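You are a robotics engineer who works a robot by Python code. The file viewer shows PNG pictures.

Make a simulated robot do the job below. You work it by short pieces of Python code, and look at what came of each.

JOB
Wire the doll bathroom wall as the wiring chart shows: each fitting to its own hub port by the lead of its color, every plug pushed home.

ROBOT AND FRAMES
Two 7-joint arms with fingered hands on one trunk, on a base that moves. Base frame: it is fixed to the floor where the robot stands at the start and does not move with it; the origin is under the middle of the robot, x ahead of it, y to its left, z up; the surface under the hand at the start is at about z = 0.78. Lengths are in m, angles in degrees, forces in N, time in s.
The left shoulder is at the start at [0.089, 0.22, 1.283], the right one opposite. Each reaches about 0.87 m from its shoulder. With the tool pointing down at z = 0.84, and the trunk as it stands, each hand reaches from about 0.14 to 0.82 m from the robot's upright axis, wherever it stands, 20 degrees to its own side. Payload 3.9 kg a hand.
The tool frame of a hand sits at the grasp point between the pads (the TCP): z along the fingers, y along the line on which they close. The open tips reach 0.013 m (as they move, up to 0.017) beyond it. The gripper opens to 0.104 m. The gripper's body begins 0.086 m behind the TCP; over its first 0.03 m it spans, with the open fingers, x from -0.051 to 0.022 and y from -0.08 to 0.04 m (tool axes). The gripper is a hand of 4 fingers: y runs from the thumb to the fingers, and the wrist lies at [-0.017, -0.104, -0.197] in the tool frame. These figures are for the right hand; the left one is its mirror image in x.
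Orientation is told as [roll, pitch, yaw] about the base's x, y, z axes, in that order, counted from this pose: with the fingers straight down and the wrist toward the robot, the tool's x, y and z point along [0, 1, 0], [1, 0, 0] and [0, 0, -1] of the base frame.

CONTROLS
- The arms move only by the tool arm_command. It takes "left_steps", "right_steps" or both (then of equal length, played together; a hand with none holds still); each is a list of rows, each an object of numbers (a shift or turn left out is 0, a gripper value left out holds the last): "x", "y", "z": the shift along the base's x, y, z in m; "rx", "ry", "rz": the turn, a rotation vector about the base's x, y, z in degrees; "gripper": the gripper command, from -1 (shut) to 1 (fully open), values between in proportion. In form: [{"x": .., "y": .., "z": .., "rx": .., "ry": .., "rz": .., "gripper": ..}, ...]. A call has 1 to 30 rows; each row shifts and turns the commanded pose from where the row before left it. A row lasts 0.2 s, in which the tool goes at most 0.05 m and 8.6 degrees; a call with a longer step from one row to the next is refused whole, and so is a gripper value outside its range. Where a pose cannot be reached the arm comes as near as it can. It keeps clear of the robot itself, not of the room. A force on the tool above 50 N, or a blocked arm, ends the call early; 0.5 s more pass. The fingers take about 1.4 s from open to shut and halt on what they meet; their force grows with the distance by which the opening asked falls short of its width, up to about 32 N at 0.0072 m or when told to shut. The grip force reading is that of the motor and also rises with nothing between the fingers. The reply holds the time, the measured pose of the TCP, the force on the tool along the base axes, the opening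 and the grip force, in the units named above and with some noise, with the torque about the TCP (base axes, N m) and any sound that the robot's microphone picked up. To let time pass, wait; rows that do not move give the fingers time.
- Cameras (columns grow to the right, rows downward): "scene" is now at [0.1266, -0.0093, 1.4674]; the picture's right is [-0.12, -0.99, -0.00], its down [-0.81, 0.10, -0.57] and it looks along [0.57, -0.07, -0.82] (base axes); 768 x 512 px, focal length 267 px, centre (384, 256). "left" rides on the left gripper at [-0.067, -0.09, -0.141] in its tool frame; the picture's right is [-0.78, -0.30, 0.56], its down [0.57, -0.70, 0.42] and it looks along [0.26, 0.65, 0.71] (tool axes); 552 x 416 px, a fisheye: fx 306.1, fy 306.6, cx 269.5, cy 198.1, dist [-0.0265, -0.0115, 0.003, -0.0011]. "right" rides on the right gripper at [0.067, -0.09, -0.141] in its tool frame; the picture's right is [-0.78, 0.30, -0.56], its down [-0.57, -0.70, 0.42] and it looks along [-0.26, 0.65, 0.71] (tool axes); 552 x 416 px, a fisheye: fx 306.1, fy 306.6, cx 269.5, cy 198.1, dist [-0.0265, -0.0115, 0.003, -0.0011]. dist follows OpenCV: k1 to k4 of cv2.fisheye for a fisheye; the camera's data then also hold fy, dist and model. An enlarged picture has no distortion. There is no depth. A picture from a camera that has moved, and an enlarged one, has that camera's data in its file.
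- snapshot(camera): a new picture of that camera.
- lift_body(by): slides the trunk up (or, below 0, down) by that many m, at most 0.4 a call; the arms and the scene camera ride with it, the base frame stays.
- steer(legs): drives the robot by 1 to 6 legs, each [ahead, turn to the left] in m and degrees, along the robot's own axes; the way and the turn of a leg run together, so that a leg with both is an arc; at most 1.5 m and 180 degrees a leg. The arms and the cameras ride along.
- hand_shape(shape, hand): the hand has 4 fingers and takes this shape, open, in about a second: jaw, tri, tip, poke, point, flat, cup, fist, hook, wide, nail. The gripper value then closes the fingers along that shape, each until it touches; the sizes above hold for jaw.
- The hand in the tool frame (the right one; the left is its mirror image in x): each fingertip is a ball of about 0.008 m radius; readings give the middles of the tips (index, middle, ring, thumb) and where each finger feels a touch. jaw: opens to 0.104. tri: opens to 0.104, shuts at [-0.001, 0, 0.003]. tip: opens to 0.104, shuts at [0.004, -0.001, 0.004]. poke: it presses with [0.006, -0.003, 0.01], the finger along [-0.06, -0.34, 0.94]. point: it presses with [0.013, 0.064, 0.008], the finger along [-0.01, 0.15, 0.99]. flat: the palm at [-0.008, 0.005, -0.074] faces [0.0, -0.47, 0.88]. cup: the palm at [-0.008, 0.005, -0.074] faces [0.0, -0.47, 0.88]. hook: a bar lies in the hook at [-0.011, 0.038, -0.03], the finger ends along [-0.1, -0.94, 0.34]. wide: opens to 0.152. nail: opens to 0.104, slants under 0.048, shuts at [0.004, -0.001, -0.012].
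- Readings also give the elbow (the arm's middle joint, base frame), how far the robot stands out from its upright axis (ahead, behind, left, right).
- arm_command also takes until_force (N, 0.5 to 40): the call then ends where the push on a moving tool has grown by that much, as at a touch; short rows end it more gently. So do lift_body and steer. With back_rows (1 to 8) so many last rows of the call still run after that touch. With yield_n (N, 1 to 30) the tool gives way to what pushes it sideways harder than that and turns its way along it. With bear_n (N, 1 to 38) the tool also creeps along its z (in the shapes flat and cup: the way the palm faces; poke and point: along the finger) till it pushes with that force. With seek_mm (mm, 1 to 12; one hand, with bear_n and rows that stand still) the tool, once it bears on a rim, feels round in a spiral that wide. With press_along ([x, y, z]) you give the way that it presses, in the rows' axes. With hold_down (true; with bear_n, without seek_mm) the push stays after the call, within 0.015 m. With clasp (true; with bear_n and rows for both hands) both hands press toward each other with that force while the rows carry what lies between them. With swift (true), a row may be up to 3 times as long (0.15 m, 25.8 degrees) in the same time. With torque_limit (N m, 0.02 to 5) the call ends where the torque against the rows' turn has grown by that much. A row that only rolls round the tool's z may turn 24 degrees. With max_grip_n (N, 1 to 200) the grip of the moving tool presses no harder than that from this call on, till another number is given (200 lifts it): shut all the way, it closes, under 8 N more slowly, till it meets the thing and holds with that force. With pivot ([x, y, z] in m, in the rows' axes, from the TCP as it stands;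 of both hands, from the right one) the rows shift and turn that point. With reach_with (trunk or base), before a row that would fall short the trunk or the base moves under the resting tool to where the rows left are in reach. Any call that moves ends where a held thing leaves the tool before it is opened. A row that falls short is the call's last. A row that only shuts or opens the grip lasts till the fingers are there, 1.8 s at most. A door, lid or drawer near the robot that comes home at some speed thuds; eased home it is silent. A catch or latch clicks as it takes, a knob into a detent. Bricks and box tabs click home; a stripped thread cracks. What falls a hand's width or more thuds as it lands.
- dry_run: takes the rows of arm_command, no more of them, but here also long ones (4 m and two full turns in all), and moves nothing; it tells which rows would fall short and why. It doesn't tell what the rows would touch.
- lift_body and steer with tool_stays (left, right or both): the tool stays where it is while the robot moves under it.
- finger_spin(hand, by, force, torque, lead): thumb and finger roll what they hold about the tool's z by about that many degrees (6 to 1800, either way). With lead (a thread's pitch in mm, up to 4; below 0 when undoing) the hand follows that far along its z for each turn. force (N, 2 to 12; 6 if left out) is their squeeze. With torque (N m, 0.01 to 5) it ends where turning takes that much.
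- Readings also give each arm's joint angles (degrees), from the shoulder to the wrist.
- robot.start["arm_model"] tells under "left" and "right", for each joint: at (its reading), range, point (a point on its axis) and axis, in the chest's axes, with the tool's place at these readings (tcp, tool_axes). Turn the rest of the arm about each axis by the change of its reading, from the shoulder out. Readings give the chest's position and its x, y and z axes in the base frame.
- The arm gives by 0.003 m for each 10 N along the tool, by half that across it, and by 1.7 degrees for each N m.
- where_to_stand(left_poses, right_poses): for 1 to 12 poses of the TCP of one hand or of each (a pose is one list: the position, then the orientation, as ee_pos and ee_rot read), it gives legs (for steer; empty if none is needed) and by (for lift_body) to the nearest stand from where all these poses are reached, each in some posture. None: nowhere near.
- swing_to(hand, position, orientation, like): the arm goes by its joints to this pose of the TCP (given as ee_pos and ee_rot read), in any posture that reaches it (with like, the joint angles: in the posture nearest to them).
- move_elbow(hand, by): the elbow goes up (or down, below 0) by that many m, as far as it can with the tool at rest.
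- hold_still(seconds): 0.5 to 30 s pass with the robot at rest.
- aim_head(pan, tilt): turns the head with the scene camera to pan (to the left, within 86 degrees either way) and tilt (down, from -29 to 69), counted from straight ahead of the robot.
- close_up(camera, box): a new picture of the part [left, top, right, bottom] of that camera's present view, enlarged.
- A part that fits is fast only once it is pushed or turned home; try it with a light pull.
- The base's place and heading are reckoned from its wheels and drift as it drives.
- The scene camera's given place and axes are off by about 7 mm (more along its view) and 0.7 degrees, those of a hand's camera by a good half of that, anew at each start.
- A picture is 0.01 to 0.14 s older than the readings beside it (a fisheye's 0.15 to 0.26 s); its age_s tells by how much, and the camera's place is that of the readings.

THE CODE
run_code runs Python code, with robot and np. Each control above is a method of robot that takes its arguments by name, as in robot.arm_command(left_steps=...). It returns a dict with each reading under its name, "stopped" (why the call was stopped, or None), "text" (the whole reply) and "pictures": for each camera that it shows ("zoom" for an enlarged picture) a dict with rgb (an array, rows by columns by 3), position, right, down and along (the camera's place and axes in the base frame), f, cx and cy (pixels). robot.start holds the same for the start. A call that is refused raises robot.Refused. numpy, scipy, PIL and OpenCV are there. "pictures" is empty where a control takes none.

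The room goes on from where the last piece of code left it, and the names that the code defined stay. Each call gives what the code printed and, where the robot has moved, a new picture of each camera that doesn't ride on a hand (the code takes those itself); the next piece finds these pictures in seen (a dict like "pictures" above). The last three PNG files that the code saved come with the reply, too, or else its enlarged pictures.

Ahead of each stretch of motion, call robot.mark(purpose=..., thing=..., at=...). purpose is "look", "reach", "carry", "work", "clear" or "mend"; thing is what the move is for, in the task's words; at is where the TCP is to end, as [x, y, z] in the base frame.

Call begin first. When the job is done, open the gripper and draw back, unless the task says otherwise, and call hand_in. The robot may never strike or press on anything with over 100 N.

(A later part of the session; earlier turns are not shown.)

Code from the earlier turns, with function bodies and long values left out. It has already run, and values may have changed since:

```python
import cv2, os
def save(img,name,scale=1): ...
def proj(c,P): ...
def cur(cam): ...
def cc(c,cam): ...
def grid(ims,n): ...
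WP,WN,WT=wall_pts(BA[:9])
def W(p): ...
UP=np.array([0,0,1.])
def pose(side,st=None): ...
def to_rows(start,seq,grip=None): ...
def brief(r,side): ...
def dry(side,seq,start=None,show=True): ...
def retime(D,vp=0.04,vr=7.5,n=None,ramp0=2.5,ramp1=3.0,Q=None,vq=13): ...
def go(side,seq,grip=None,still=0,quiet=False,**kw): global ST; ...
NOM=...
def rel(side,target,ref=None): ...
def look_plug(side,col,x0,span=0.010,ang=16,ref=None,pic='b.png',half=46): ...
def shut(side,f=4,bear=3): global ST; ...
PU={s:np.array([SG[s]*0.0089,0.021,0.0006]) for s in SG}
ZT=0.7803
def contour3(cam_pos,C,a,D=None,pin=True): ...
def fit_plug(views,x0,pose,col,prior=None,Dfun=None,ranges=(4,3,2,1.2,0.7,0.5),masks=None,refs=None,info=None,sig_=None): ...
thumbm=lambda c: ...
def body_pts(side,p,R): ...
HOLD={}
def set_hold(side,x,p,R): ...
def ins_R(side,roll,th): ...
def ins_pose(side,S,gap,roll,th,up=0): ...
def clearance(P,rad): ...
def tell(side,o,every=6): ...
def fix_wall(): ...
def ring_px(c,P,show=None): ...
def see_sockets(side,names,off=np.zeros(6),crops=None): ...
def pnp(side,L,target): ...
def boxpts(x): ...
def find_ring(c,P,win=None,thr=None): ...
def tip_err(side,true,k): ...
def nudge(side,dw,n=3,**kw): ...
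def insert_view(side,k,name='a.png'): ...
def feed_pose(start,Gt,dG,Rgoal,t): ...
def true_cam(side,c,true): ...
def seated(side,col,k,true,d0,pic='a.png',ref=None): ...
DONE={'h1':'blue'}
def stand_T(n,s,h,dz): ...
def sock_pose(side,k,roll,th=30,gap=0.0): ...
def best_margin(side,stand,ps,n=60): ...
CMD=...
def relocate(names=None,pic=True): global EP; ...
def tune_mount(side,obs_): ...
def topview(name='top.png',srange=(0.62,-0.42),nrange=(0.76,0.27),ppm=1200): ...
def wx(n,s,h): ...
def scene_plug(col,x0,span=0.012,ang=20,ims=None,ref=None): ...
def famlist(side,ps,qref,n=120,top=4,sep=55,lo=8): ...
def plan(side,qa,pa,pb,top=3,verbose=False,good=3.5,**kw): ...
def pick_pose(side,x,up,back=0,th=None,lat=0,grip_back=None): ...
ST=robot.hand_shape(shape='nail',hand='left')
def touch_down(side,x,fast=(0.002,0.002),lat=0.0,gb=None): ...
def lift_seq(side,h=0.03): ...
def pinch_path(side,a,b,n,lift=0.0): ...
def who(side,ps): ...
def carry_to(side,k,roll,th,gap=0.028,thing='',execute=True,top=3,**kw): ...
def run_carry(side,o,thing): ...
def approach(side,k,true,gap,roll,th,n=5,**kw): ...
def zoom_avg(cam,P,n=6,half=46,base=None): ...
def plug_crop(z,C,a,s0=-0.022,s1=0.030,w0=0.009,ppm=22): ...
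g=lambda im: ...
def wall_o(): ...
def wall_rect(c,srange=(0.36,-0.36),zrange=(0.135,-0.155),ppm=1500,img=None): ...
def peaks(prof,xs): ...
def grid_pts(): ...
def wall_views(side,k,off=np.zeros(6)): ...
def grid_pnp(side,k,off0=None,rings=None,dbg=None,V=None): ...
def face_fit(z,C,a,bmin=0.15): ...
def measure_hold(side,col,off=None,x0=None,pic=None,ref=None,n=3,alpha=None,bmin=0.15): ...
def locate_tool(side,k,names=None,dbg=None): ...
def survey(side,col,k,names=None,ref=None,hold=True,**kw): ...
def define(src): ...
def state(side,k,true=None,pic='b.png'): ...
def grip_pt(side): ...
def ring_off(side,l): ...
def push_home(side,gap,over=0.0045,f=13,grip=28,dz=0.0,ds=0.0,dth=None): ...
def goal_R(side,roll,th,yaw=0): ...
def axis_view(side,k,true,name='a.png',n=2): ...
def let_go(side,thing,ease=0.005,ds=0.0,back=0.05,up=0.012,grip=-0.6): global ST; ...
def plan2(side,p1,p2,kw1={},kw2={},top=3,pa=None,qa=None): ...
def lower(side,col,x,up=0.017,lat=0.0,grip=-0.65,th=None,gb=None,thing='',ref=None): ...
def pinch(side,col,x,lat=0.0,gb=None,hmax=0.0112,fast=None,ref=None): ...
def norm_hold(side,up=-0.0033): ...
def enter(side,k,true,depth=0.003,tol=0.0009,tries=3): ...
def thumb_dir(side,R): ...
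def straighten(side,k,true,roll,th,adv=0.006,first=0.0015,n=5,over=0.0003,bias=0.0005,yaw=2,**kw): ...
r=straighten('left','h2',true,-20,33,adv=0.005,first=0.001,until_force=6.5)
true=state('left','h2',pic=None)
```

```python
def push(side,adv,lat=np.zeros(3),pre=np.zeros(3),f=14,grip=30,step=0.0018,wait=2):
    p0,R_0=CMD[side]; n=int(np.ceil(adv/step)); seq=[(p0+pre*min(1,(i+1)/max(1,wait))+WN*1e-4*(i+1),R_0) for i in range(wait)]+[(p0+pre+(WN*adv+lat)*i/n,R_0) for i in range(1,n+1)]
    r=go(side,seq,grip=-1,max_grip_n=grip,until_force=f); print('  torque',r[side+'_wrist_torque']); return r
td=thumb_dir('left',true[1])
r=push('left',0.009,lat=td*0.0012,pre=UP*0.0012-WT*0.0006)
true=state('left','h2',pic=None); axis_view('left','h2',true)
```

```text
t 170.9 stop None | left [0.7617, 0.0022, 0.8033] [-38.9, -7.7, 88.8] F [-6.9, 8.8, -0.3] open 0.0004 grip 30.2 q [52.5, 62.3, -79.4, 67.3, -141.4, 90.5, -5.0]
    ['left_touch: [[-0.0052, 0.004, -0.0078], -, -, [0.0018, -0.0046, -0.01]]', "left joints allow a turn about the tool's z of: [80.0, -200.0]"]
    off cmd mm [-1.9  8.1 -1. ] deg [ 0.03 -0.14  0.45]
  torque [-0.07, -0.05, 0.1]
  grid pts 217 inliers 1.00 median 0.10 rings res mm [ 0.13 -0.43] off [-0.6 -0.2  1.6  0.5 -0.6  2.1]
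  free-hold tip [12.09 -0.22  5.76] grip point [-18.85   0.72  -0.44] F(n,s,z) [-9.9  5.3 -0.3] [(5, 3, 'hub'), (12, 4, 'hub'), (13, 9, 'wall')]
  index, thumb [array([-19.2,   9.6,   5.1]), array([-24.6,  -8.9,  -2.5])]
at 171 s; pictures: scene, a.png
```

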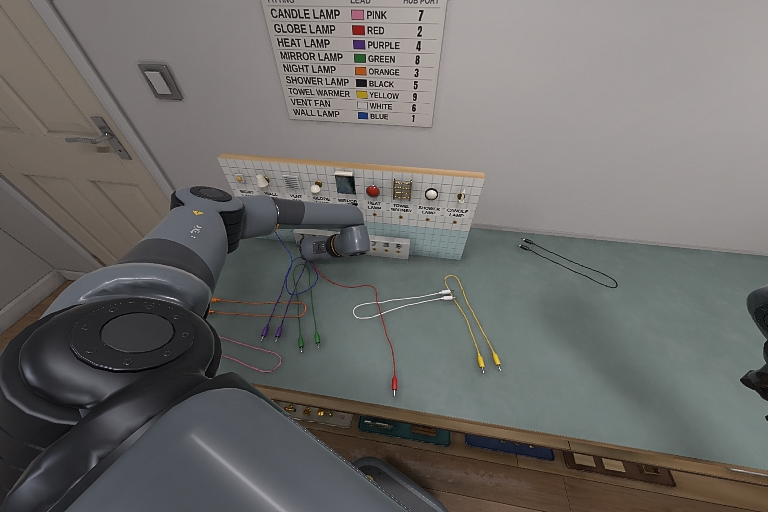

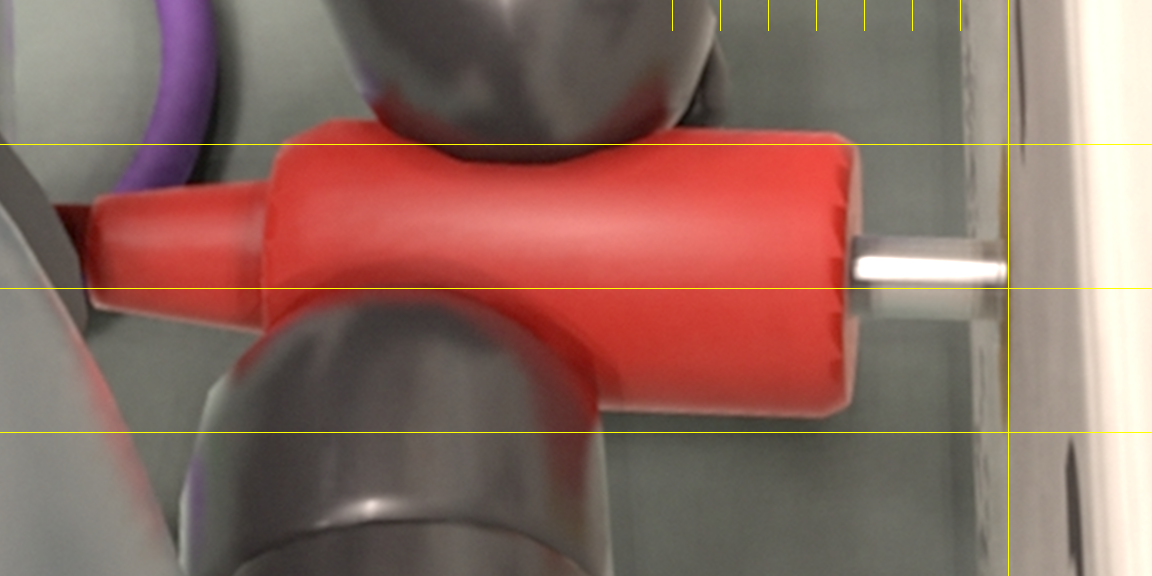

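```python
def pin_moment(side,k,true,r=None):
    r=r or ST; F=np.array(r[side+'_ft_force']); M=np.array(r[side+'_wrist_torque'])+np.cross(true[0]-(WP[k]+WN*0.004),F); m=W(M)
    print('  F',W(F).round(1),'moment on pin (n,s,z)',m.round(3),'-> shift ds %.1f dz %.1f mm'%(-m[2]/0.025*1.0,m[1]/0.025*0.7)); return m
pin_moment('left','h2',true)
r=push('left',0.005,lat=-WT*0.001,pre=UP*0.0004-WT*0.0022,f=7)
true=state('left','h2',pic=None); axis_view('left','h2',true); m=pin_moment('left','h2',true)
```

```text
F [-9.9  5.3 -0.3] moment on pin (n,s,z) [0.004 0.012 0.042] -> shift ds -1.7 dz 0.3 mm
t 172.2 stop None | left [0.7669, -0.0031, 0.8042] [-38.9, -7.8, 89.1] F [-4.8, 11.6, 0.1] open 0.0002 grip 29.8 q [52.9, 61.3, -79.3, 65.5, -141.5, 90.4, -5.7]
    ['left_touch: [[-0.0048, 0.0036, -0.0074], -, -, [0.0015, -0.0039, -0.0098]]', "left joints allow a turn about the tool's z of: [80.0, -190.0]", 'heard: snap']
    off cmd mm [ 0.   7.8 -0.5] deg [ 0.13 -0.14  0.75]
  torque [-0.1, -0.06, 0.13]
  grid pts 158 inliers 1.00 median 0.09 rings res mm [] off [-2.4 -0.2  0.1 -0.9 -1.6  2.7]
  free-hold tip [16.9  -1.65  7.01] grip point [-14.05  -0.78   0.82] F(n,s,z) [-9.1  8.7  0.1] [(0, 3, 'hub'), (7, 4, 'hub'), (8, 9, 'wall')]
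  index, thumb [array([-14.7,   9.3,   6.7]), array([-19.8, -10.4,  -1.3])]
  F [-9.1  8.7  0.1] moment on pin (n,s,z) [ 0.003 -0.02   0.025] -> shift ds -1.0 dz -0.6 mm
at 172 s; pictures: scene, a.png
```

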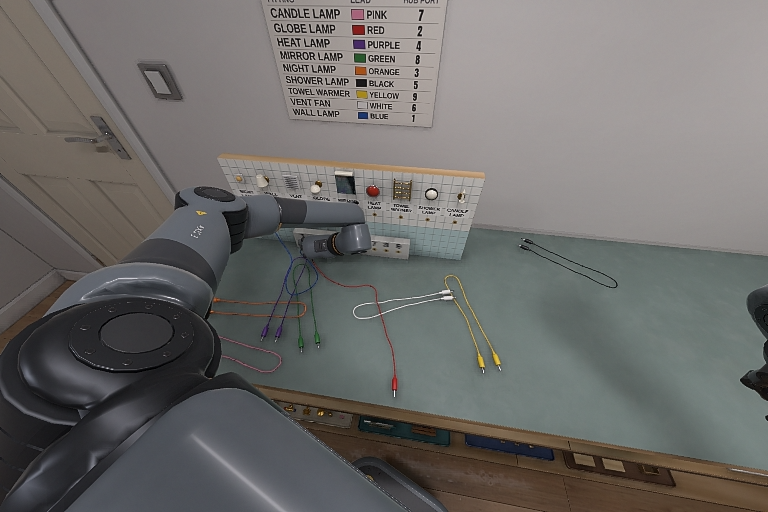

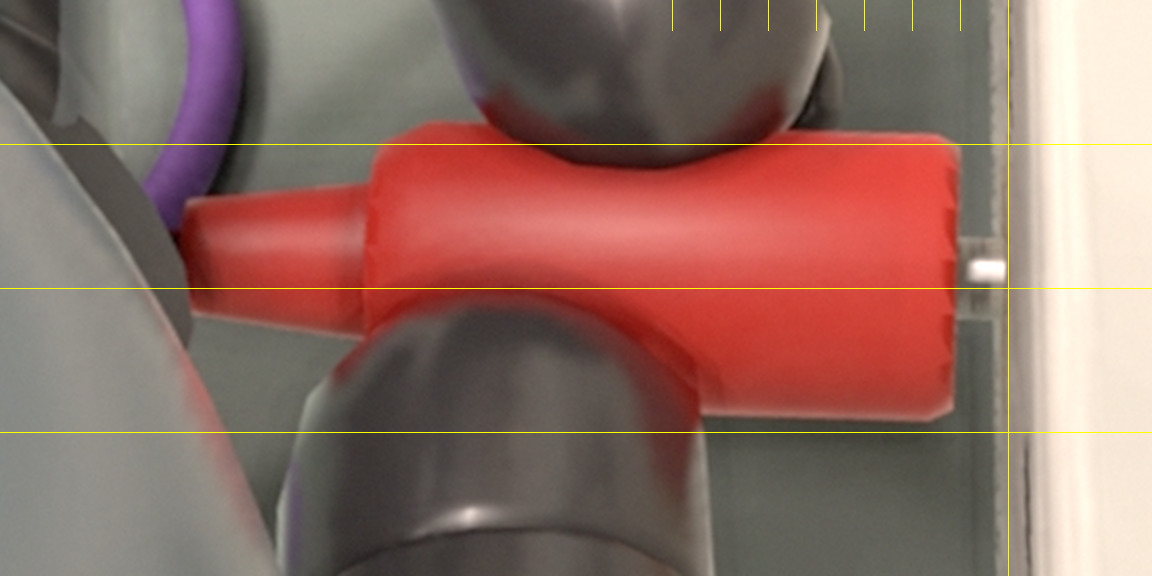

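```python
r=push('left',0.004,lat=-WT*0.0006-UP*0.0005,f=7,wait=0,step=0.0012)
true=state('left','h2',pic=None); axis_view('left','h2',true); m=pin_moment('left','h2',true)
```

```text
t 173.2 stop None | left [0.7671, -0.0033, 0.8042] [-38.8, -7.9, 89.0] F [-9.9, 13.7, -1.4] open 0.0002 grip 29.9 q [52.9, 61.1, -79.3, 65.1, -141.4, 90.2, -6.0]
    ['left_touch: [[-0.0051, 0.0049, -0.0078], -, -, [0.0034, -0.0044, -0.0104]]', "left joints allow a turn about the tool's z of: [80.0, -190.0]"]
    off cmd mm [-3.2  9.7 -0. ] deg [ 0.23 -0.04  0.66]
  torque [-0.11, -0.07, 0.16]
  grid pts 154 inliers 1.00 median 0.12 rings res mm [] off [-0.7  0.5  0.1 -0.  -1.5  0.5]
  free-hold tip [18.94 -1.86  6.65] grip point [-12.    -1.03   0.45] F(n,s,z) [-14.6   8.6  -1.4] [(-2, 3, 'hub'), (5, 4, 'hub'), (5, 9, 'wall')]
  index, thumb [array([-12.6,   9. ,   6.3]), array([-17.7, -10.7,  -1.6])]
  F [-14.6   8.6  -1.4] moment on pin (n,s,z) [-0.005 -0.005  0.092] -> shift ds -3.7 dz -0.1 mm
at 173 s; pictures: scene, a.png
```

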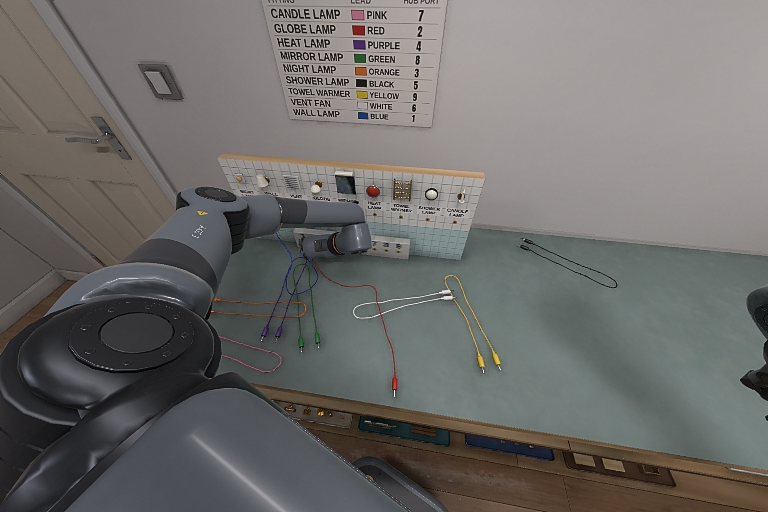

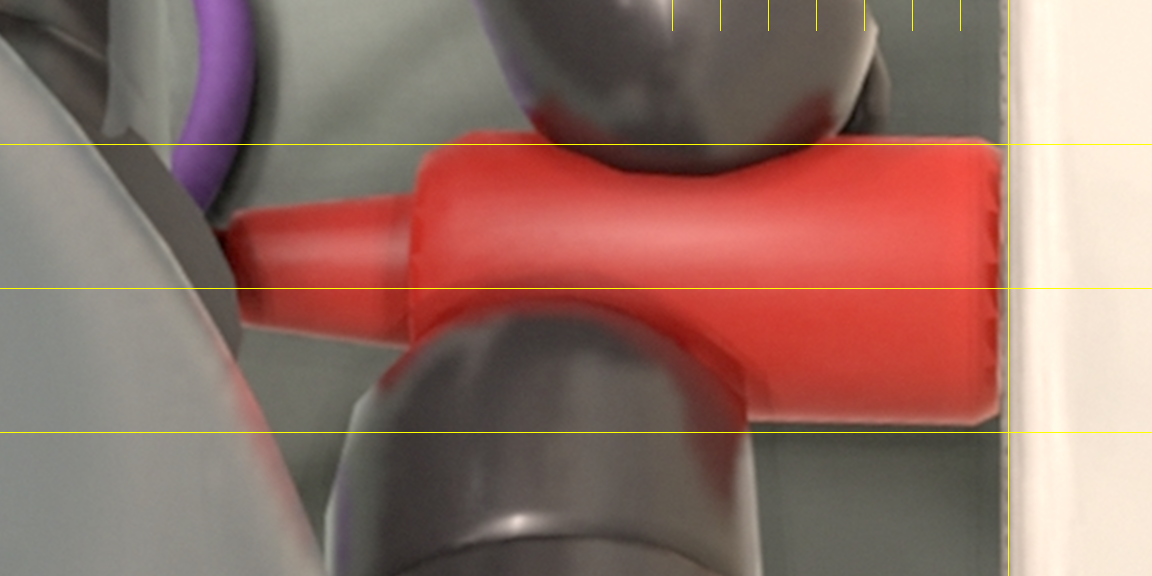

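```python
DONE['h2']='red'
def let_go(side,thing,k=None,grip=-0.6,extra=0.004):
    global ST
    p0,R_0=CMD[side]; off=W(pose(side)[0]-p0); F=W(np.array(ST[side+'_ft_force'])); d=WN*(min(off[0],-0.003)-extra)+WT*np.clip(F[1]*0.0006,-0.006,0.006)+UP*np.clip(F[2]*0.0004,-0.003,0.003)
    robot.mark(purpose='clear',thing=thing,at=[float(v) for v in p0+d-WN*0.06])
    rows=to_rows(CMD[side],[(p0+d*t,R_0) for t in(0.45,0.85,1)]); rows[-1]['gripper']=grip; rows+=[dict(gripper=grip)]
    r=robot.arm_command(**{side+'_steps':rows},max_grip_n=5); ST=r; CMD[side]=(p0+d,R_0); brief(r,side); insert_view(side,None,'b.png')
let_go('left','red plug in hub port 2')
ims=[]; xo1=scene_plug('orange',wx(0.473,0.524,95),ims=ims); xo2=scene_plug('orange',wx(0.435,0.520,95),ims=ims); save(grid(ims,2),'a.png')
topview()
```

```text
t 174.5 stop None | left [0.7625, -0.0012, 0.8027] [-38.7, -7.6, 88.2] F [0.0, 0.1, 0.3] open 0.0226 grip 0.1 q [52.5, 62.6, -79.5, 67.8, -141.5, 90.0, -5.0]
    ["left joints allow a turn about the tool's z of: [80.0, -360.0]"]
orange n,s [0.4751 0.512 ] head 90.1 0.48 0.7
orange n,s [0.4385 0.506 ] head 97.6 0.21 0.38
at 174 s; pictures: scene, b.png, a.png, top.png
```

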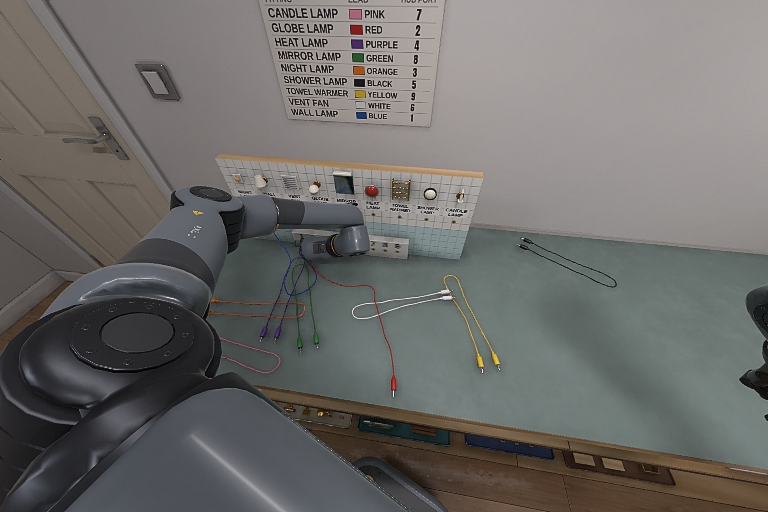

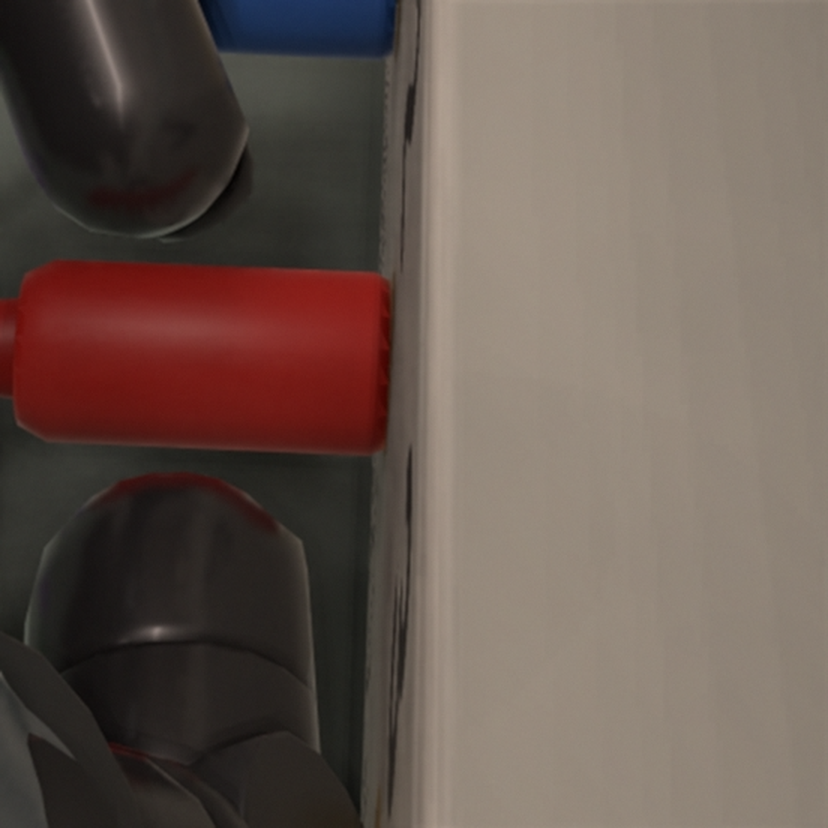

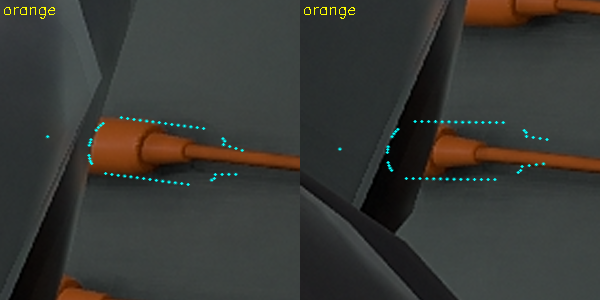

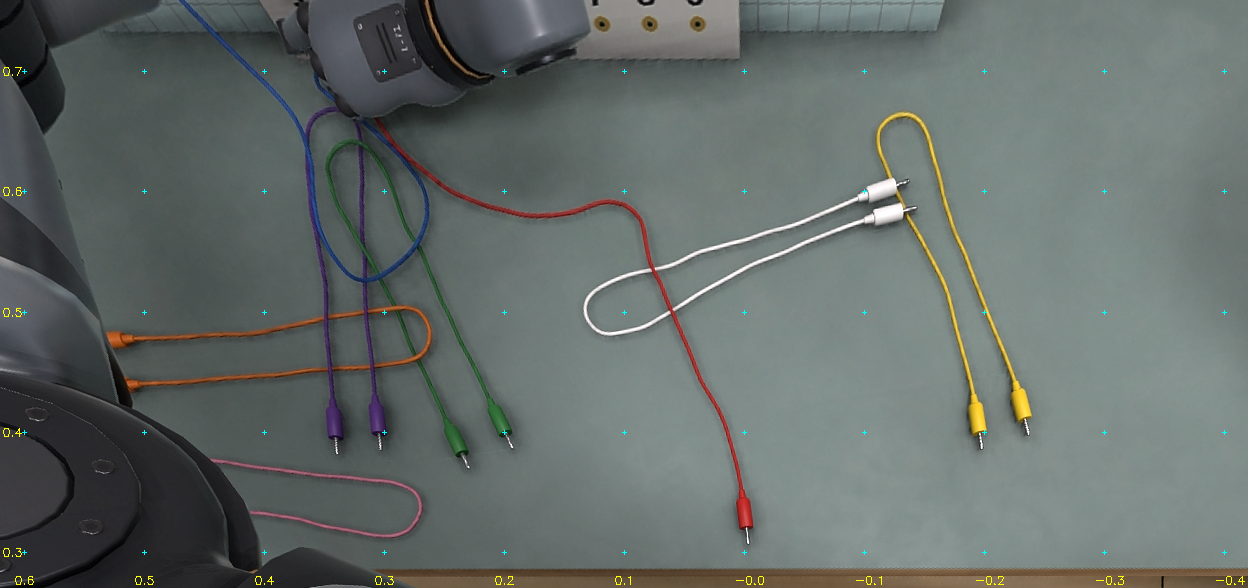

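```python
xo1=wx(0.475,0.524,95); hov=pick_pose('left',xo1,0.045,back=0.02)
def wd_seq(side,pts=((0.004,0.001),(0.013,0.005),(0.028,0.014),(0.048,0.028),(0.072,0.044)),ds=0.0):
    p0,R_0=CMD[side]; return [(p0-WN*b+UP*u+WT*ds*(b/pts[-1][0])**2,R_0) for b,u in pts]
wd=wd_seq('left')
for roll in(-10,0,10,20):
    print(roll,[(th,who('left',ins_pose('left',WP['f1'],gap,roll,th))) for th,gap in((26,0),(33,-0.019))])
o1,o2=plan2('left',hov,sock_pose('left','f1',0,27,0.042),kw1=dict(zmin=0.90,nmax=0.56),kw2=dict(zmin=0.89,nmax=0.60),pa=wd[-1])
tell('left',o1); tell('left',o2)
```

```text
-10 [(26, [(-5, 10, 'lamps'), (-2, 8, 'lamps'), (0, 9, 'wall')]), (33, [(-9, 10, 'lamps'), (-3, 8, 'lamps'), (-2, 9, 'wall')])]
0 [(26, [(-3, 10, 'lamps'), (4, 8, 'lamps'), (13, 9, 'wall')]), (33, [(-9, 10, 'lamps'), (-1, 3, 'wall'), (1, 8, 'lamps')])]
10 [(26, [(3, 10, 'lamps'), (13, 4, 'lamps'), (15, 8, 'lamps')]), (33, [(-6, 10, 'lamps'), (-1, 3, 'wall'), (7, 4, 'lamps')])]
20 [(26, [(10, 4, 'lamps'), (16, 10, 'lamps'), (17, 3, 'wall')]), (33, [(-1, 3, 'wall'), (2, 4, 'lamps'), (6, 10, 'lamps')])]
  reach ('cost 0.8 mg 16 rows 16 simerr 0.000', [32, 91, -80, 59, -68, 86, 26], [32, 91, -80, 59, -68, 86, 26], 0.032) 
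     then ('cost 0.6 mg 27 rows 16 simerr 0.000', [44, 100, -72, 74, -109, 65, -39], [45, 100, -72, 74, -109, 65, -39], 0.026)
cost 0.81 margin 16 {'wall': 0.078, 'lamps': 0.032, 'hub': 0.073, 'room': 0.263, 'table': 0.034}
     [0.625 0.298 0.86 ] head -1 elev 8 [  52   76  -80   92 -139   99    3]
     [0.589 0.336 0.885] head 10 elev 7 [  50   85  -77   98 -128   99    6]
     [0.562 0.367 0.907] head 20 elev 6 [  49   93  -75  100 -120   97    9]
     [0.545 0.391 0.919] head 29 elev 6 [  48   98  -74   99 -112   96   12]
     [0.534 0.411 0.926] head 39 elev 6 [  47  101  -74   97 -105   94   14]
     [0.526 0.43  0.929] head 49 elev 5 [ 46 103 -74  92 -99  94  16]
     [0.52  0.447 0.929] head 58 elev 4 [ 44 103 -75  87 -93  93  19]
     [0.514 0.464 0.923] head 68 elev 3 [ 43 102 -76  81 -86  93  21]
     [0.506 0.479 0.907] head 78 elev 1 [ 41 100 -77  74 -80  92  23]
     [0.494 0.49  0.872] head 87 elev 0 [ 37  96 -79  67 -74  89  24]
     [0.477 0.499 0.825] head 95 elev 0 [ 32  91 -80  59 -68  86  26]
cost 0.59 margin 27 {'wall': 0.03, 'lamps': 0.026, 'hub': 0.12, 'room': 0.2, 'table': 0.034}
     [0.477 0.499 0.825] head 95 elev 0 [ 32  91 -80  59 -68  86  26]
     [0.496 0.509 0.869] head 87 elev -1 [ 35  96 -79  63 -72  87  20]
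     [0.511 0.515 0.901] head 78 elev -1 [ 38 101 -77  68 -76  88  14]
     [0.523 0.518 0.918] head 68 elev -2 [ 39 103 -76  71 -81  87   8]
     [0.534 0.519 0.926] head 59 elev -2 [ 40 105 -76  74 -85  85   1]
     [0.545 0.52  0.93 ] head 50 elev -2 [ 40 106 -75  77 -88  83  -5]
     [0.558 0.52  0.931] head 40 elev -1 [ 40 107 -75  78 -92  80 -11]
     [0.574 0.519 0.932] head 31 elev -1 [ 41 107 -74  79 -96  77 -18]
     [0.598 0.515 0.932] head 21 elev -1 [  41  106  -74   79 -100   74  -24]
     [0.632 0.507 0.932] head 11 elev 0 [  43  104  -73   77 -104   70  -31]
     [0.677 0.492 0.934] head 0 elev 2 [  44  100  -72   74 -109   65  -39]
at 174 s; pictures: none, as the robot has not moved
```

```python
for roll in(20,28,35,42,50):
    ps=ins_pose('left',WP['f1'],0,roll,26); cam=ps[0]+ps[1]@NOM['left']['position']
    print(roll,[(th,who('left',ins_pose('left',WP['f1'],gap,roll,th))) for th,gap in((24,0),(30,-0.019))],((W(cam)-W(WP['f1']))*1000).round(0),[q.round().astype(int).tolist() for q in famlist('left',ps,o2['qend'],top=2)])
```

```text
20 [(24, [(9, 4, 'lamps'), (15, 10, 'lamps'), (17, 3, 'wall')]), (30, [(-1, 3, 'wall'), (0, 4, 'lamps'), (5, 10, 'lamps')])] [ -5.  -3. 166.] [[34, 94, -58, 55, -84, 63, -63], [73, 96, -113, 56, -67, 54, -65]]
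28 [(24, [(8, 4, 'lamps'), (17, 3, 'wall'), (20, 8, 'lamps')]), (30, [(-3, 4, 'lamps'), (-1, 3, 'wall'), (9, 8, 'lamps')])] [ -5.  20. 165.] [[32, 93, -58, 49, -73, 64, -71], [11, 70, 12, 49, -124, 85, -74]]
35 [(24, [(7, 4, 'lamps'), (17, 3, 'wall'), (20, 8, 'lamps')]), (30, [(-4, 4, 'lamps'), (-1, 3, 'wall'), (9, 8, 'lamps')])] [ -5.  40. 161.] [[30, 91, -56, 43, -65, 67, -78], [14, 75, 2, 42, -109, 82, -77]]
42 [(24, [(7, 4, 'lamps'), (17, 3, 'wall'), (17, 9, 'wall')]), (30, [(-5, 4, 'lamps'), (-1, 3, 'wall'), (9, 8, 'lamps')])] [ -5.  60. 155.] [[62, 92, -116, 42, -26, 62, -91], [27, 86, -47, 35, -63, 72, -84]]
50 [(24, [(7, 4, 'lamps'), (17, 3, 'wall'), (22, 8, 'lamps')]), (30, [(-5, 4, 'lamps'), (-1, 3, 'wall'), (10, 1, 'wall')])] [ -5.  81. 145.] [[57, 87, -120, 32, -9, 70, -99], [34, 83, -64, 25, -46, 77, -92]]
at 174 s; pictures: none, as the robot has not moved
```

```python
def clearance(P,rad):
    w=np.stack([P@WN,P@WT,P[:,2]],1); n0,s0,z0=W(WP['f5'])
    def box(lo,hi): d=np.maximum(np.maximum(np.array(lo)-w,w-np.array(hi)),0); return np.linalg.norm(d,axis=1)-rad
    def fb(i,hw,za,zb,pr): s=s0+0.076*(5-i); return box([n0-pr,s-hw,z0+za],[n0,s+hw,z0+zb])
    def fs(i,z,n,r): return np.linalg.norm(w-[n0-n,s0+0.076*(5-i),z0+z],axis=1)-rad-r
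    L=[fb(1,.014,.069,.102,.010),fs(1,.086,.007,.011),fb(2,.016,.084,.115,.046),fb(2,.012,.073,.097,.008),fb(3,.023,.061,.108,.013),fs(4,.088,.029,.0145),fb(4,.011,.074,.098,.015),fb(5,.027,.061,.118,.008),fb(5,.027,.112,.132,.022),
       fs(6,.083,.006,.020),fb(7,.024,.058,.122,.016),fs(8,.086,.004,.019),fb(9,.009,.078,.118,.032),fb(9,.011,.074,.098,.008)]
    out=dict(wall=box([n0,s0-.352,.7],[n0+.018,s0+.352,z0+.131]).min(),lamps=min(l.min() for l in L),hub=box([n0-.024,s0-.186,.7],[n0,s0+.186,z0-.086]).min(),room=(n0+.185-w[:,0]-rad).min(),table=(w[:,2]-ZT-rad).min())
    pl=[]
    for k in DONE:
        if k in SKIP: continue
        c=W(WP[k]); t=np.clip(c[0]-w[:,0],0,0.027); pl.append((np.linalg.norm(w-c+t[:,None]*[1,0,0],axis=1)-rad-0.006).min())
    out['plugs']=min(pl) if pl else 9
    return out
SKIP=set()
for roll in(30,36,42): print(roll,[(th,who('left',ins_pose('left',WP['f1'],gap,roll,th))) for th,gap in((26,0),(32,-0.019))])
def reach_to(side,wd,o,hov,thing,grip=None):
    rows=wd+retime(o['seq'],Q=o['Q'],ramp0=1.0 if wd else 2.5,ramp1=4); t=dry(side,rows)
    if t.startswith('every') and o['simerr']<0.002:
        robot.mark(purpose='reach',thing=thing,at=[float(v) for v in hov[0]]); return go(side,rows,grip=grip)
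    print('NOT RUN')
r=reach_to('left',wd,o1,hov,'orange lead, first plug')
if r: x,inl,sc=look_plug('left','orange',xo1,pic='b.png'); save(cur('left')['rgb'],'a.png',1.5)
```

```text
30 [(26, [(17, 3, 'wall'), (17, 4, 'lamps'), (20, 8, 'lamps')]), (32, [(-1, 3, 'wall'), (7, 4, 'wall'), (9, 8, 'lamps')])]
36 [(26, [(16, 4, 'lamps'), (17, 3, 'wall'), (20, 9, 'wall')]), (32, [(-1, 3, 'wall'), (7, 4, 'wall'), (10, 1, 'wall')])]
42 [(26, [(16, 4, 'lamps'), (17, 3, 'wall'), (17, 9, 'wall')]), (32, [(-1, 3, 'wall'), (7, 4, 'wall'), (10, 1, 'wall')])]
every row is in reach
t 179.1 stop None | left [0.637, 0.2679, 0.811] [-23.8, 8.4, -176.9] F [0.0, 0.1, 0.4] open 0.0222 grip 0.1 q [30.6, 90.6, -77.8, 58.9, -69.0, 86.1, 26.7]
    ["left joints allow a turn about the tool's z of: [220.0, -100.0]"]
    off cmd mm [-0.5  1.3 -0.7] deg [ 0.07 -0.18  0.21]
plug [0.6445 0.2908] head 95.6 inl 0.94 sc 0.77 | pinch rel (fwd,left,up) mm [-25.1   0.5  43.7]
at 179 s; pictures: scene, b.png, a.png
```

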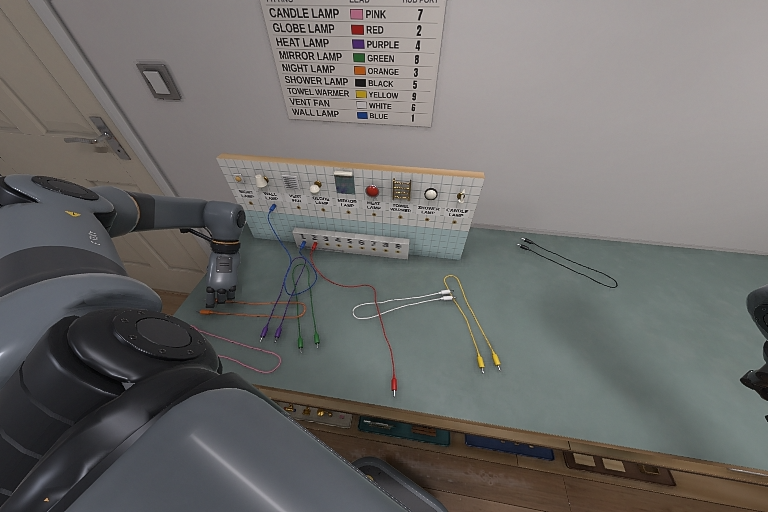

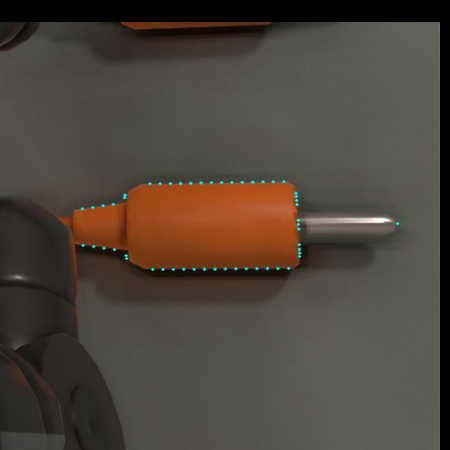

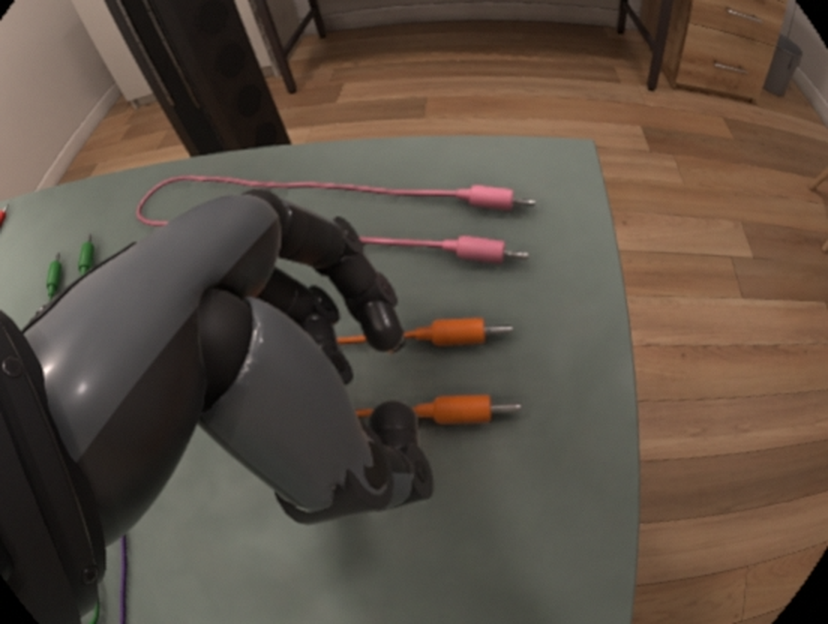

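```python
xo1=x; BACK=0.0058
x,inl,sc=lower('left','orange',xo1,up=0.019,lat=0.003,thing='orange lead, first plug')
if inl>0.6 and np.linalg.norm(x[:2]-xo1[:2])<0.003: xo1=x; ok=pinch('left','orange',xo1,lat=0.0085)
```

```text
t 180.5 stop None | left [0.6465, 0.2853, 0.7853] [-23.8, 8.5, -177.0] F [-0.1, 0.5, -0.1] open 0.0191 grip 0.0 q [31.0, 85.0, -81.7, 49.4, -67.4, 84.4, 21.8]
    ["left joints allow a turn about the tool's z of: [180.0, -100.0]"]
    off cmd mm [-0.3  1.5 -1.6] deg [ 0.2  -0.36 -0.21]
plug [0.6452 0.2906] head 94.4 inl 0.73 sc 0.76 | pinch rel (fwd,left,up) mm [-4.8 -3.2 19.1]
t 183.6 stop stopped in row 10 (left hand): the force on the tool changed by as much as was asked; the commanded pose now lies on the row's line, as far along as the tool got | left [0.6527, 0.2825, 0.7781] [-23.8, 8.4, -177.0] F [0.9, 0.7, 1.9] open 0.0184 grip 0.1 q [31.3, 82.5, -81.7, 45.9, -67.6, 84.8, 20.8]
    ['left_touch: [[-0.0031, 0.02, -0.0045], -, -, -]', "left joints allow a turn about the tool's z of: [180.0, -100.0]", "stopped in row 10 (left hand): the force on the tool changed by as much as was asked; the commanded pose now lies on the row's line, as far along as the tool got"]
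    off cmd mm [0. 0. 0.] deg [0. 0. 0.]
   pinch height mm 10.3 torque [-0.05, 0.03, 0.02]
t 185.2 stop None | left [0.6523, 0.2834, 0.7756] [-23.8, 8.5, -177.0] F [0.3, -0.4, 2.5] open 0.0071 grip 4.9 q [31.1, 82.4, -81.7, 45.7, -67.5, 84.6, 20.7]
    ['left_mean force: [0.33, 0.38, 1.99]', 'left_touch: [[-0.0052, 0.0031, -0.0105], -, -, [-0.0014, -0.0082, -0.009]]', 'right_mean force: [0.26, 0.64, -0.25]', "left joints allow a turn about the tool's z of: [180.0, -100.0]"]
[[-0.0076, 0.0079, -0.0131], [0.0113, -0.0026, -0.054], [0.0301, -0.0061, -0.0618], [-0.0006, -0.0138, -0.0131]]
   pinch height mm 8.9
plug [0.6535 0.2875] head 94.4 inl 0.73 sc 0.64 | pinch rel (fwd,left,up) mm [-4.7  0.6  8.9]
  plug centre from pinch (fwd,left,up) mm [ 4.7 -0.6 -2.9] tilt 25.2 side -0.9
at 185 s; pictures: scene, b.png, a.png
```

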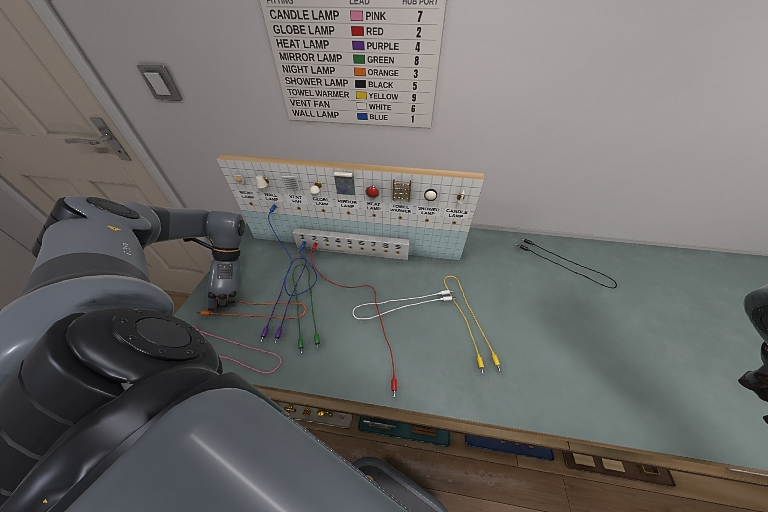

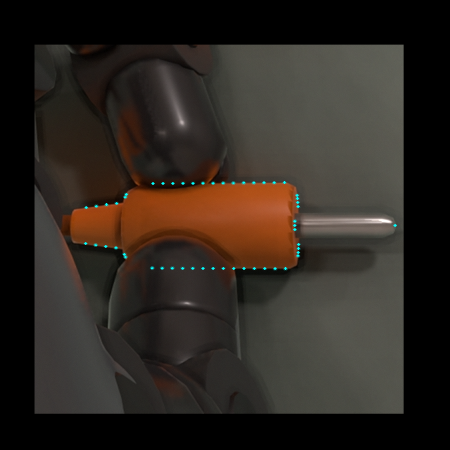

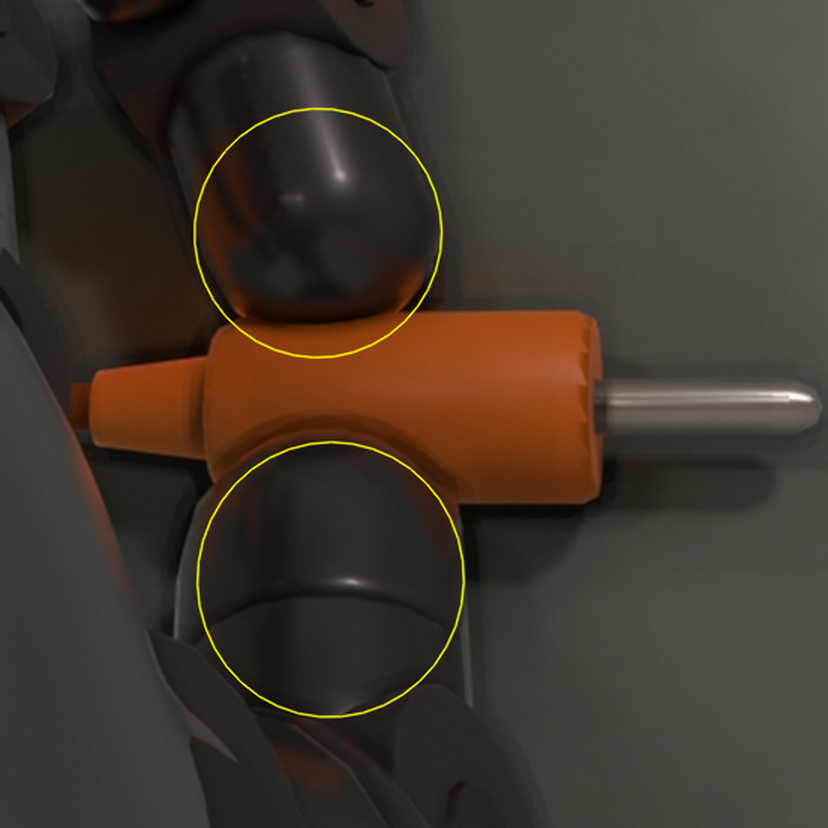

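```python
norm_hold('left')
o=carry_to('left','f1',34,26,thing='orange plug to the NIGHT LAMP socket',zmin=0.87)
if o['ok']:
    true=survey('left','orange','f1'); save(cur('left')['rgb'],'a.png',1.5)
```

```text
('cost 0.7 mg 29 rows 16 simerr 0.000', [34, 99, -71, 55, -56, 60, -76], [34, 99, -71, 55, -56, 60, -76], 0.032)
     ('cost 0.7 mg 29 rows 16 simerr 0.000', [34, 99, -71, 55, -56, 60, -76], [34, 99, -71, 55, -56, 60, -76], 0.032)
     ('cost 7.3 mg 22 rows 44 simerr 0.000', [3, 63, 17, 73, 56, -93, 124], [7, 57, 23, 72, 47, -97, 120], 0.032)
every row is in reach
cost 0.65 margin 29 {'wall': 0.032, 'lamps': 0.039, 'hub': 0.14, 'room': 0.196, 'table': 0.032, 'plugs': 0.049}
     [0.484 0.52  0.823] head 95 elev 0 [ 32  88 -81  52 -68  86  22]
     [0.503 0.531 0.858] head 88 elev -5 [ 33  94 -79  55 -67  86  13]
     [0.518 0.538 0.883] head 79 elev -9 [ 34  98 -78  57 -67  85   3]
     [0.531 0.542 0.898] head 70 elev -12 [ 34 101 -77  59 -66  83  -7]
     [0.541 0.544 0.907] head 61 elev -14 [ 33 103 -76  60 -65  81 -17]
     [0.551 0.545 0.913] head 51 elev -15 [ 32 104 -76  61 -63  78 -27]
     [0.563 0.545 0.917] head 41 elev -15 [ 32 105 -75  61 -62  75 -37]
     [0.578 0.542 0.921] head 31 elev -14 [ 31 106 -75  61 -60  72 -46]
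     [0.599 0.535 0.924] head 22 elev -11 [ 31 105 -74  60 -58  69 -56]
     [0.632 0.519 0.928] head 11 elev -7 [ 32 103 -73  58 -57  65 -66]
     [0.678 0.494 0.933] head 1 elev 0 [ 34  99 -71  55 -56  60 -76]
t 190.0 stop None | left [0.8166, 0.1728, 0.921] [-8.6, 39.2, 95.8] F [0.6, -0.3, -0.2] open 0.0054 grip 5.1 q [31.7, 99.0, -67.5, 54.6, -57.6, 60.7, -74.9]
    ['left_touch: [[-0.0049, 0.0031, -0.0104], -, -, [-0.0029, -0.0079, -0.0088]]', "left joints allow a turn about the tool's z of: [50.0, -30.0]"]
    off cmd mm [-0.5 -0.4 -0.6] deg [0.23 0.12 0.32]
  grid pts 118 inliers 1.00 median 0.15 rings res mm [ 0.09 -0.02] off [-0.6 -1.1 -1.3 -3.1  2.   0.2]
  plug centre from pinch (fwd,left,up) mm [ 4.5 -0.7 -3.6] tilt 21.1 side -0.9
  fit [0.48] coarse 0.74 face alpha 8.6 (np.float64(0.88), np.float64(0.78)) res mm side 0.05 {4: [-0.02, -0.02, -0.13, -0.4], 5: [-0.16]} prior [-0.3  0.1 -1.1]
  rings ['f1'] tip - socket (n,s,z) mm [-28.15   0.78   1.95] axis yaw 3.2 elev 3.8 camera [-30.  40. 162.]
at 190 s; pictures: scene, survey.png, a.png
```

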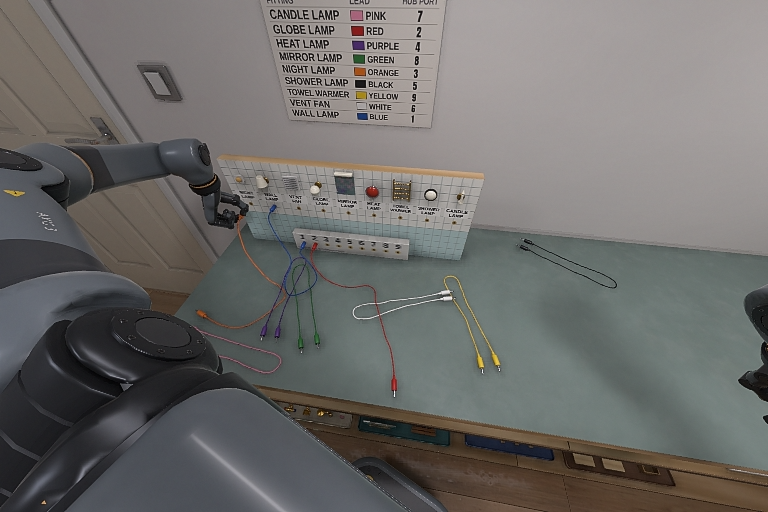

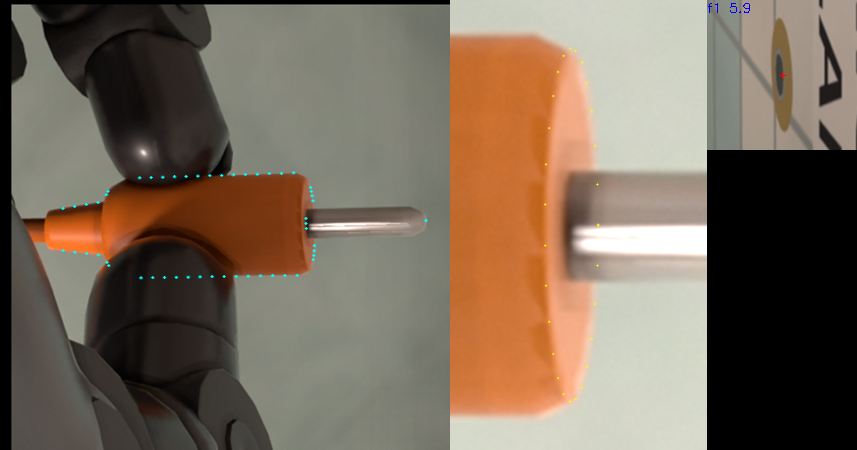

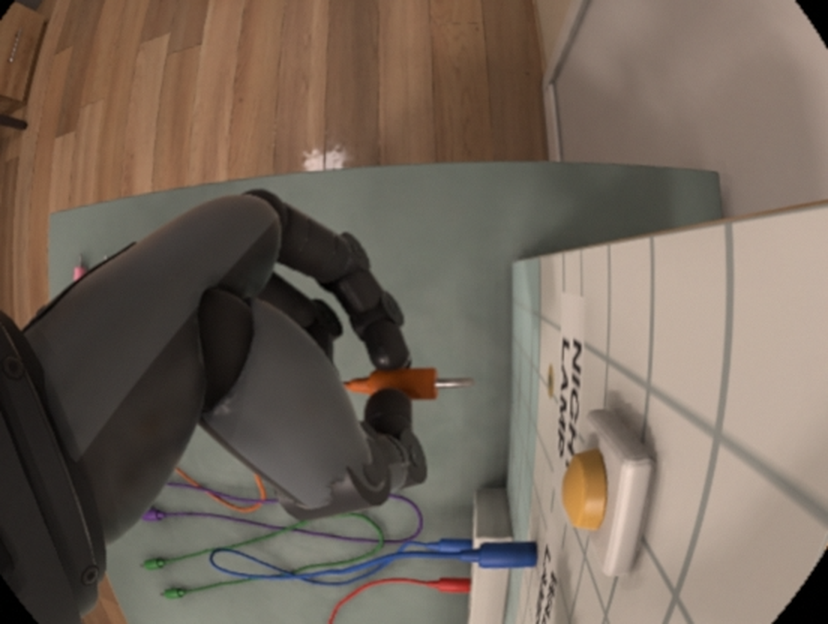

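```python
robot.mark(purpose='carry',thing='orange plug to the NIGHT LAMP socket',at=[float(v) for v in ins_pose('left',WP['f1'],0.003,34,27.5)[0]])
r=approach('left','f1',true,0.003,34,27.5,n=6,until_force=2.5)
true=survey('left','orange','f1'); print(who('left',true)); z=insert_view('left','f1','b.png')
def scene_check(side,k,true,name='a.png'):
    z=cc(zoom_avg('scene',WP[k]-WN*0.015,n=4,half=None),'scene'); u,v=proj(z,WP[k]-WN*0.012)[0]; K=6; M=np.array([[K,0,400-K*(u-.5)],[0,K,300-K*(v-.5)]])
    im=cv2.warpAffine(np.clip(z['rgb']*1.5,0,255).astype(np.uint8),M,(800,600),flags=cv2.INTER_CUBIC); H=HOLD[side]
    P=contour3(z['position'],true[0]+true[1]@H['C'],true[1]@H['a'])[0]
    for q in proj(z,np.vstack([P,WP[k]])): cv2.circle(im,(int(400+K*(q[0]-u)),int(300+K*(q[1]-v))),2,(0,255,255),-1)
    save(im,name)
scene_check('left','f1',true)
```

```text
t 191.6 stop None | left [0.8396, 0.1619, 0.9176] [-10.2, 39.7, 94.7] F [0.2, 0.2, -0.4] open 0.0054 grip 4.7 q [35.0, 93.7, -67.0, 47.2, -60.2, 62.3, -76.2]
    ['left_touch: [[-0.0049, 0.0031, -0.01], -, -, [-0.0032, -0.0077, -0.0098]]', "left joints allow a turn about the tool's z of: [50.0, -20.0]"]
    off cmd mm [-0.4 -0.2 -1.3] deg [ 0.39  0.2  -0.14]
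  grid pts 24 inliers 0.88 median 0.28 rings res mm [] off [-0.4  1.2 -1.  -2.4  1.2  1. ]
  plug centre from pinch (fwd,left,up) mm [ 4.5 -0.7 -3.6] tilt 21.4 side -0.8
  fit [0.48] coarse 0.75 face alpha 8.4 (np.float64(0.87), np.float64(0.78)) res mm side 0.04 {4: [-0.02, -0.03, -0.15, -0.39], 5: [-0.13]} prior [-0.3  0.1 -0.9]
  rings [] tip - socket (n,s,z) mm [-4.27 -1.29 -0.14] axis yaw 3.0 elev 4.8 camera [-10.  38. 160.]
[(20, 3, 'wall'), (20, 4, 'lamps'), (22, 9, 'wall')]
at 192 s; pictures: scene, survey.png, b.png, a.png
```

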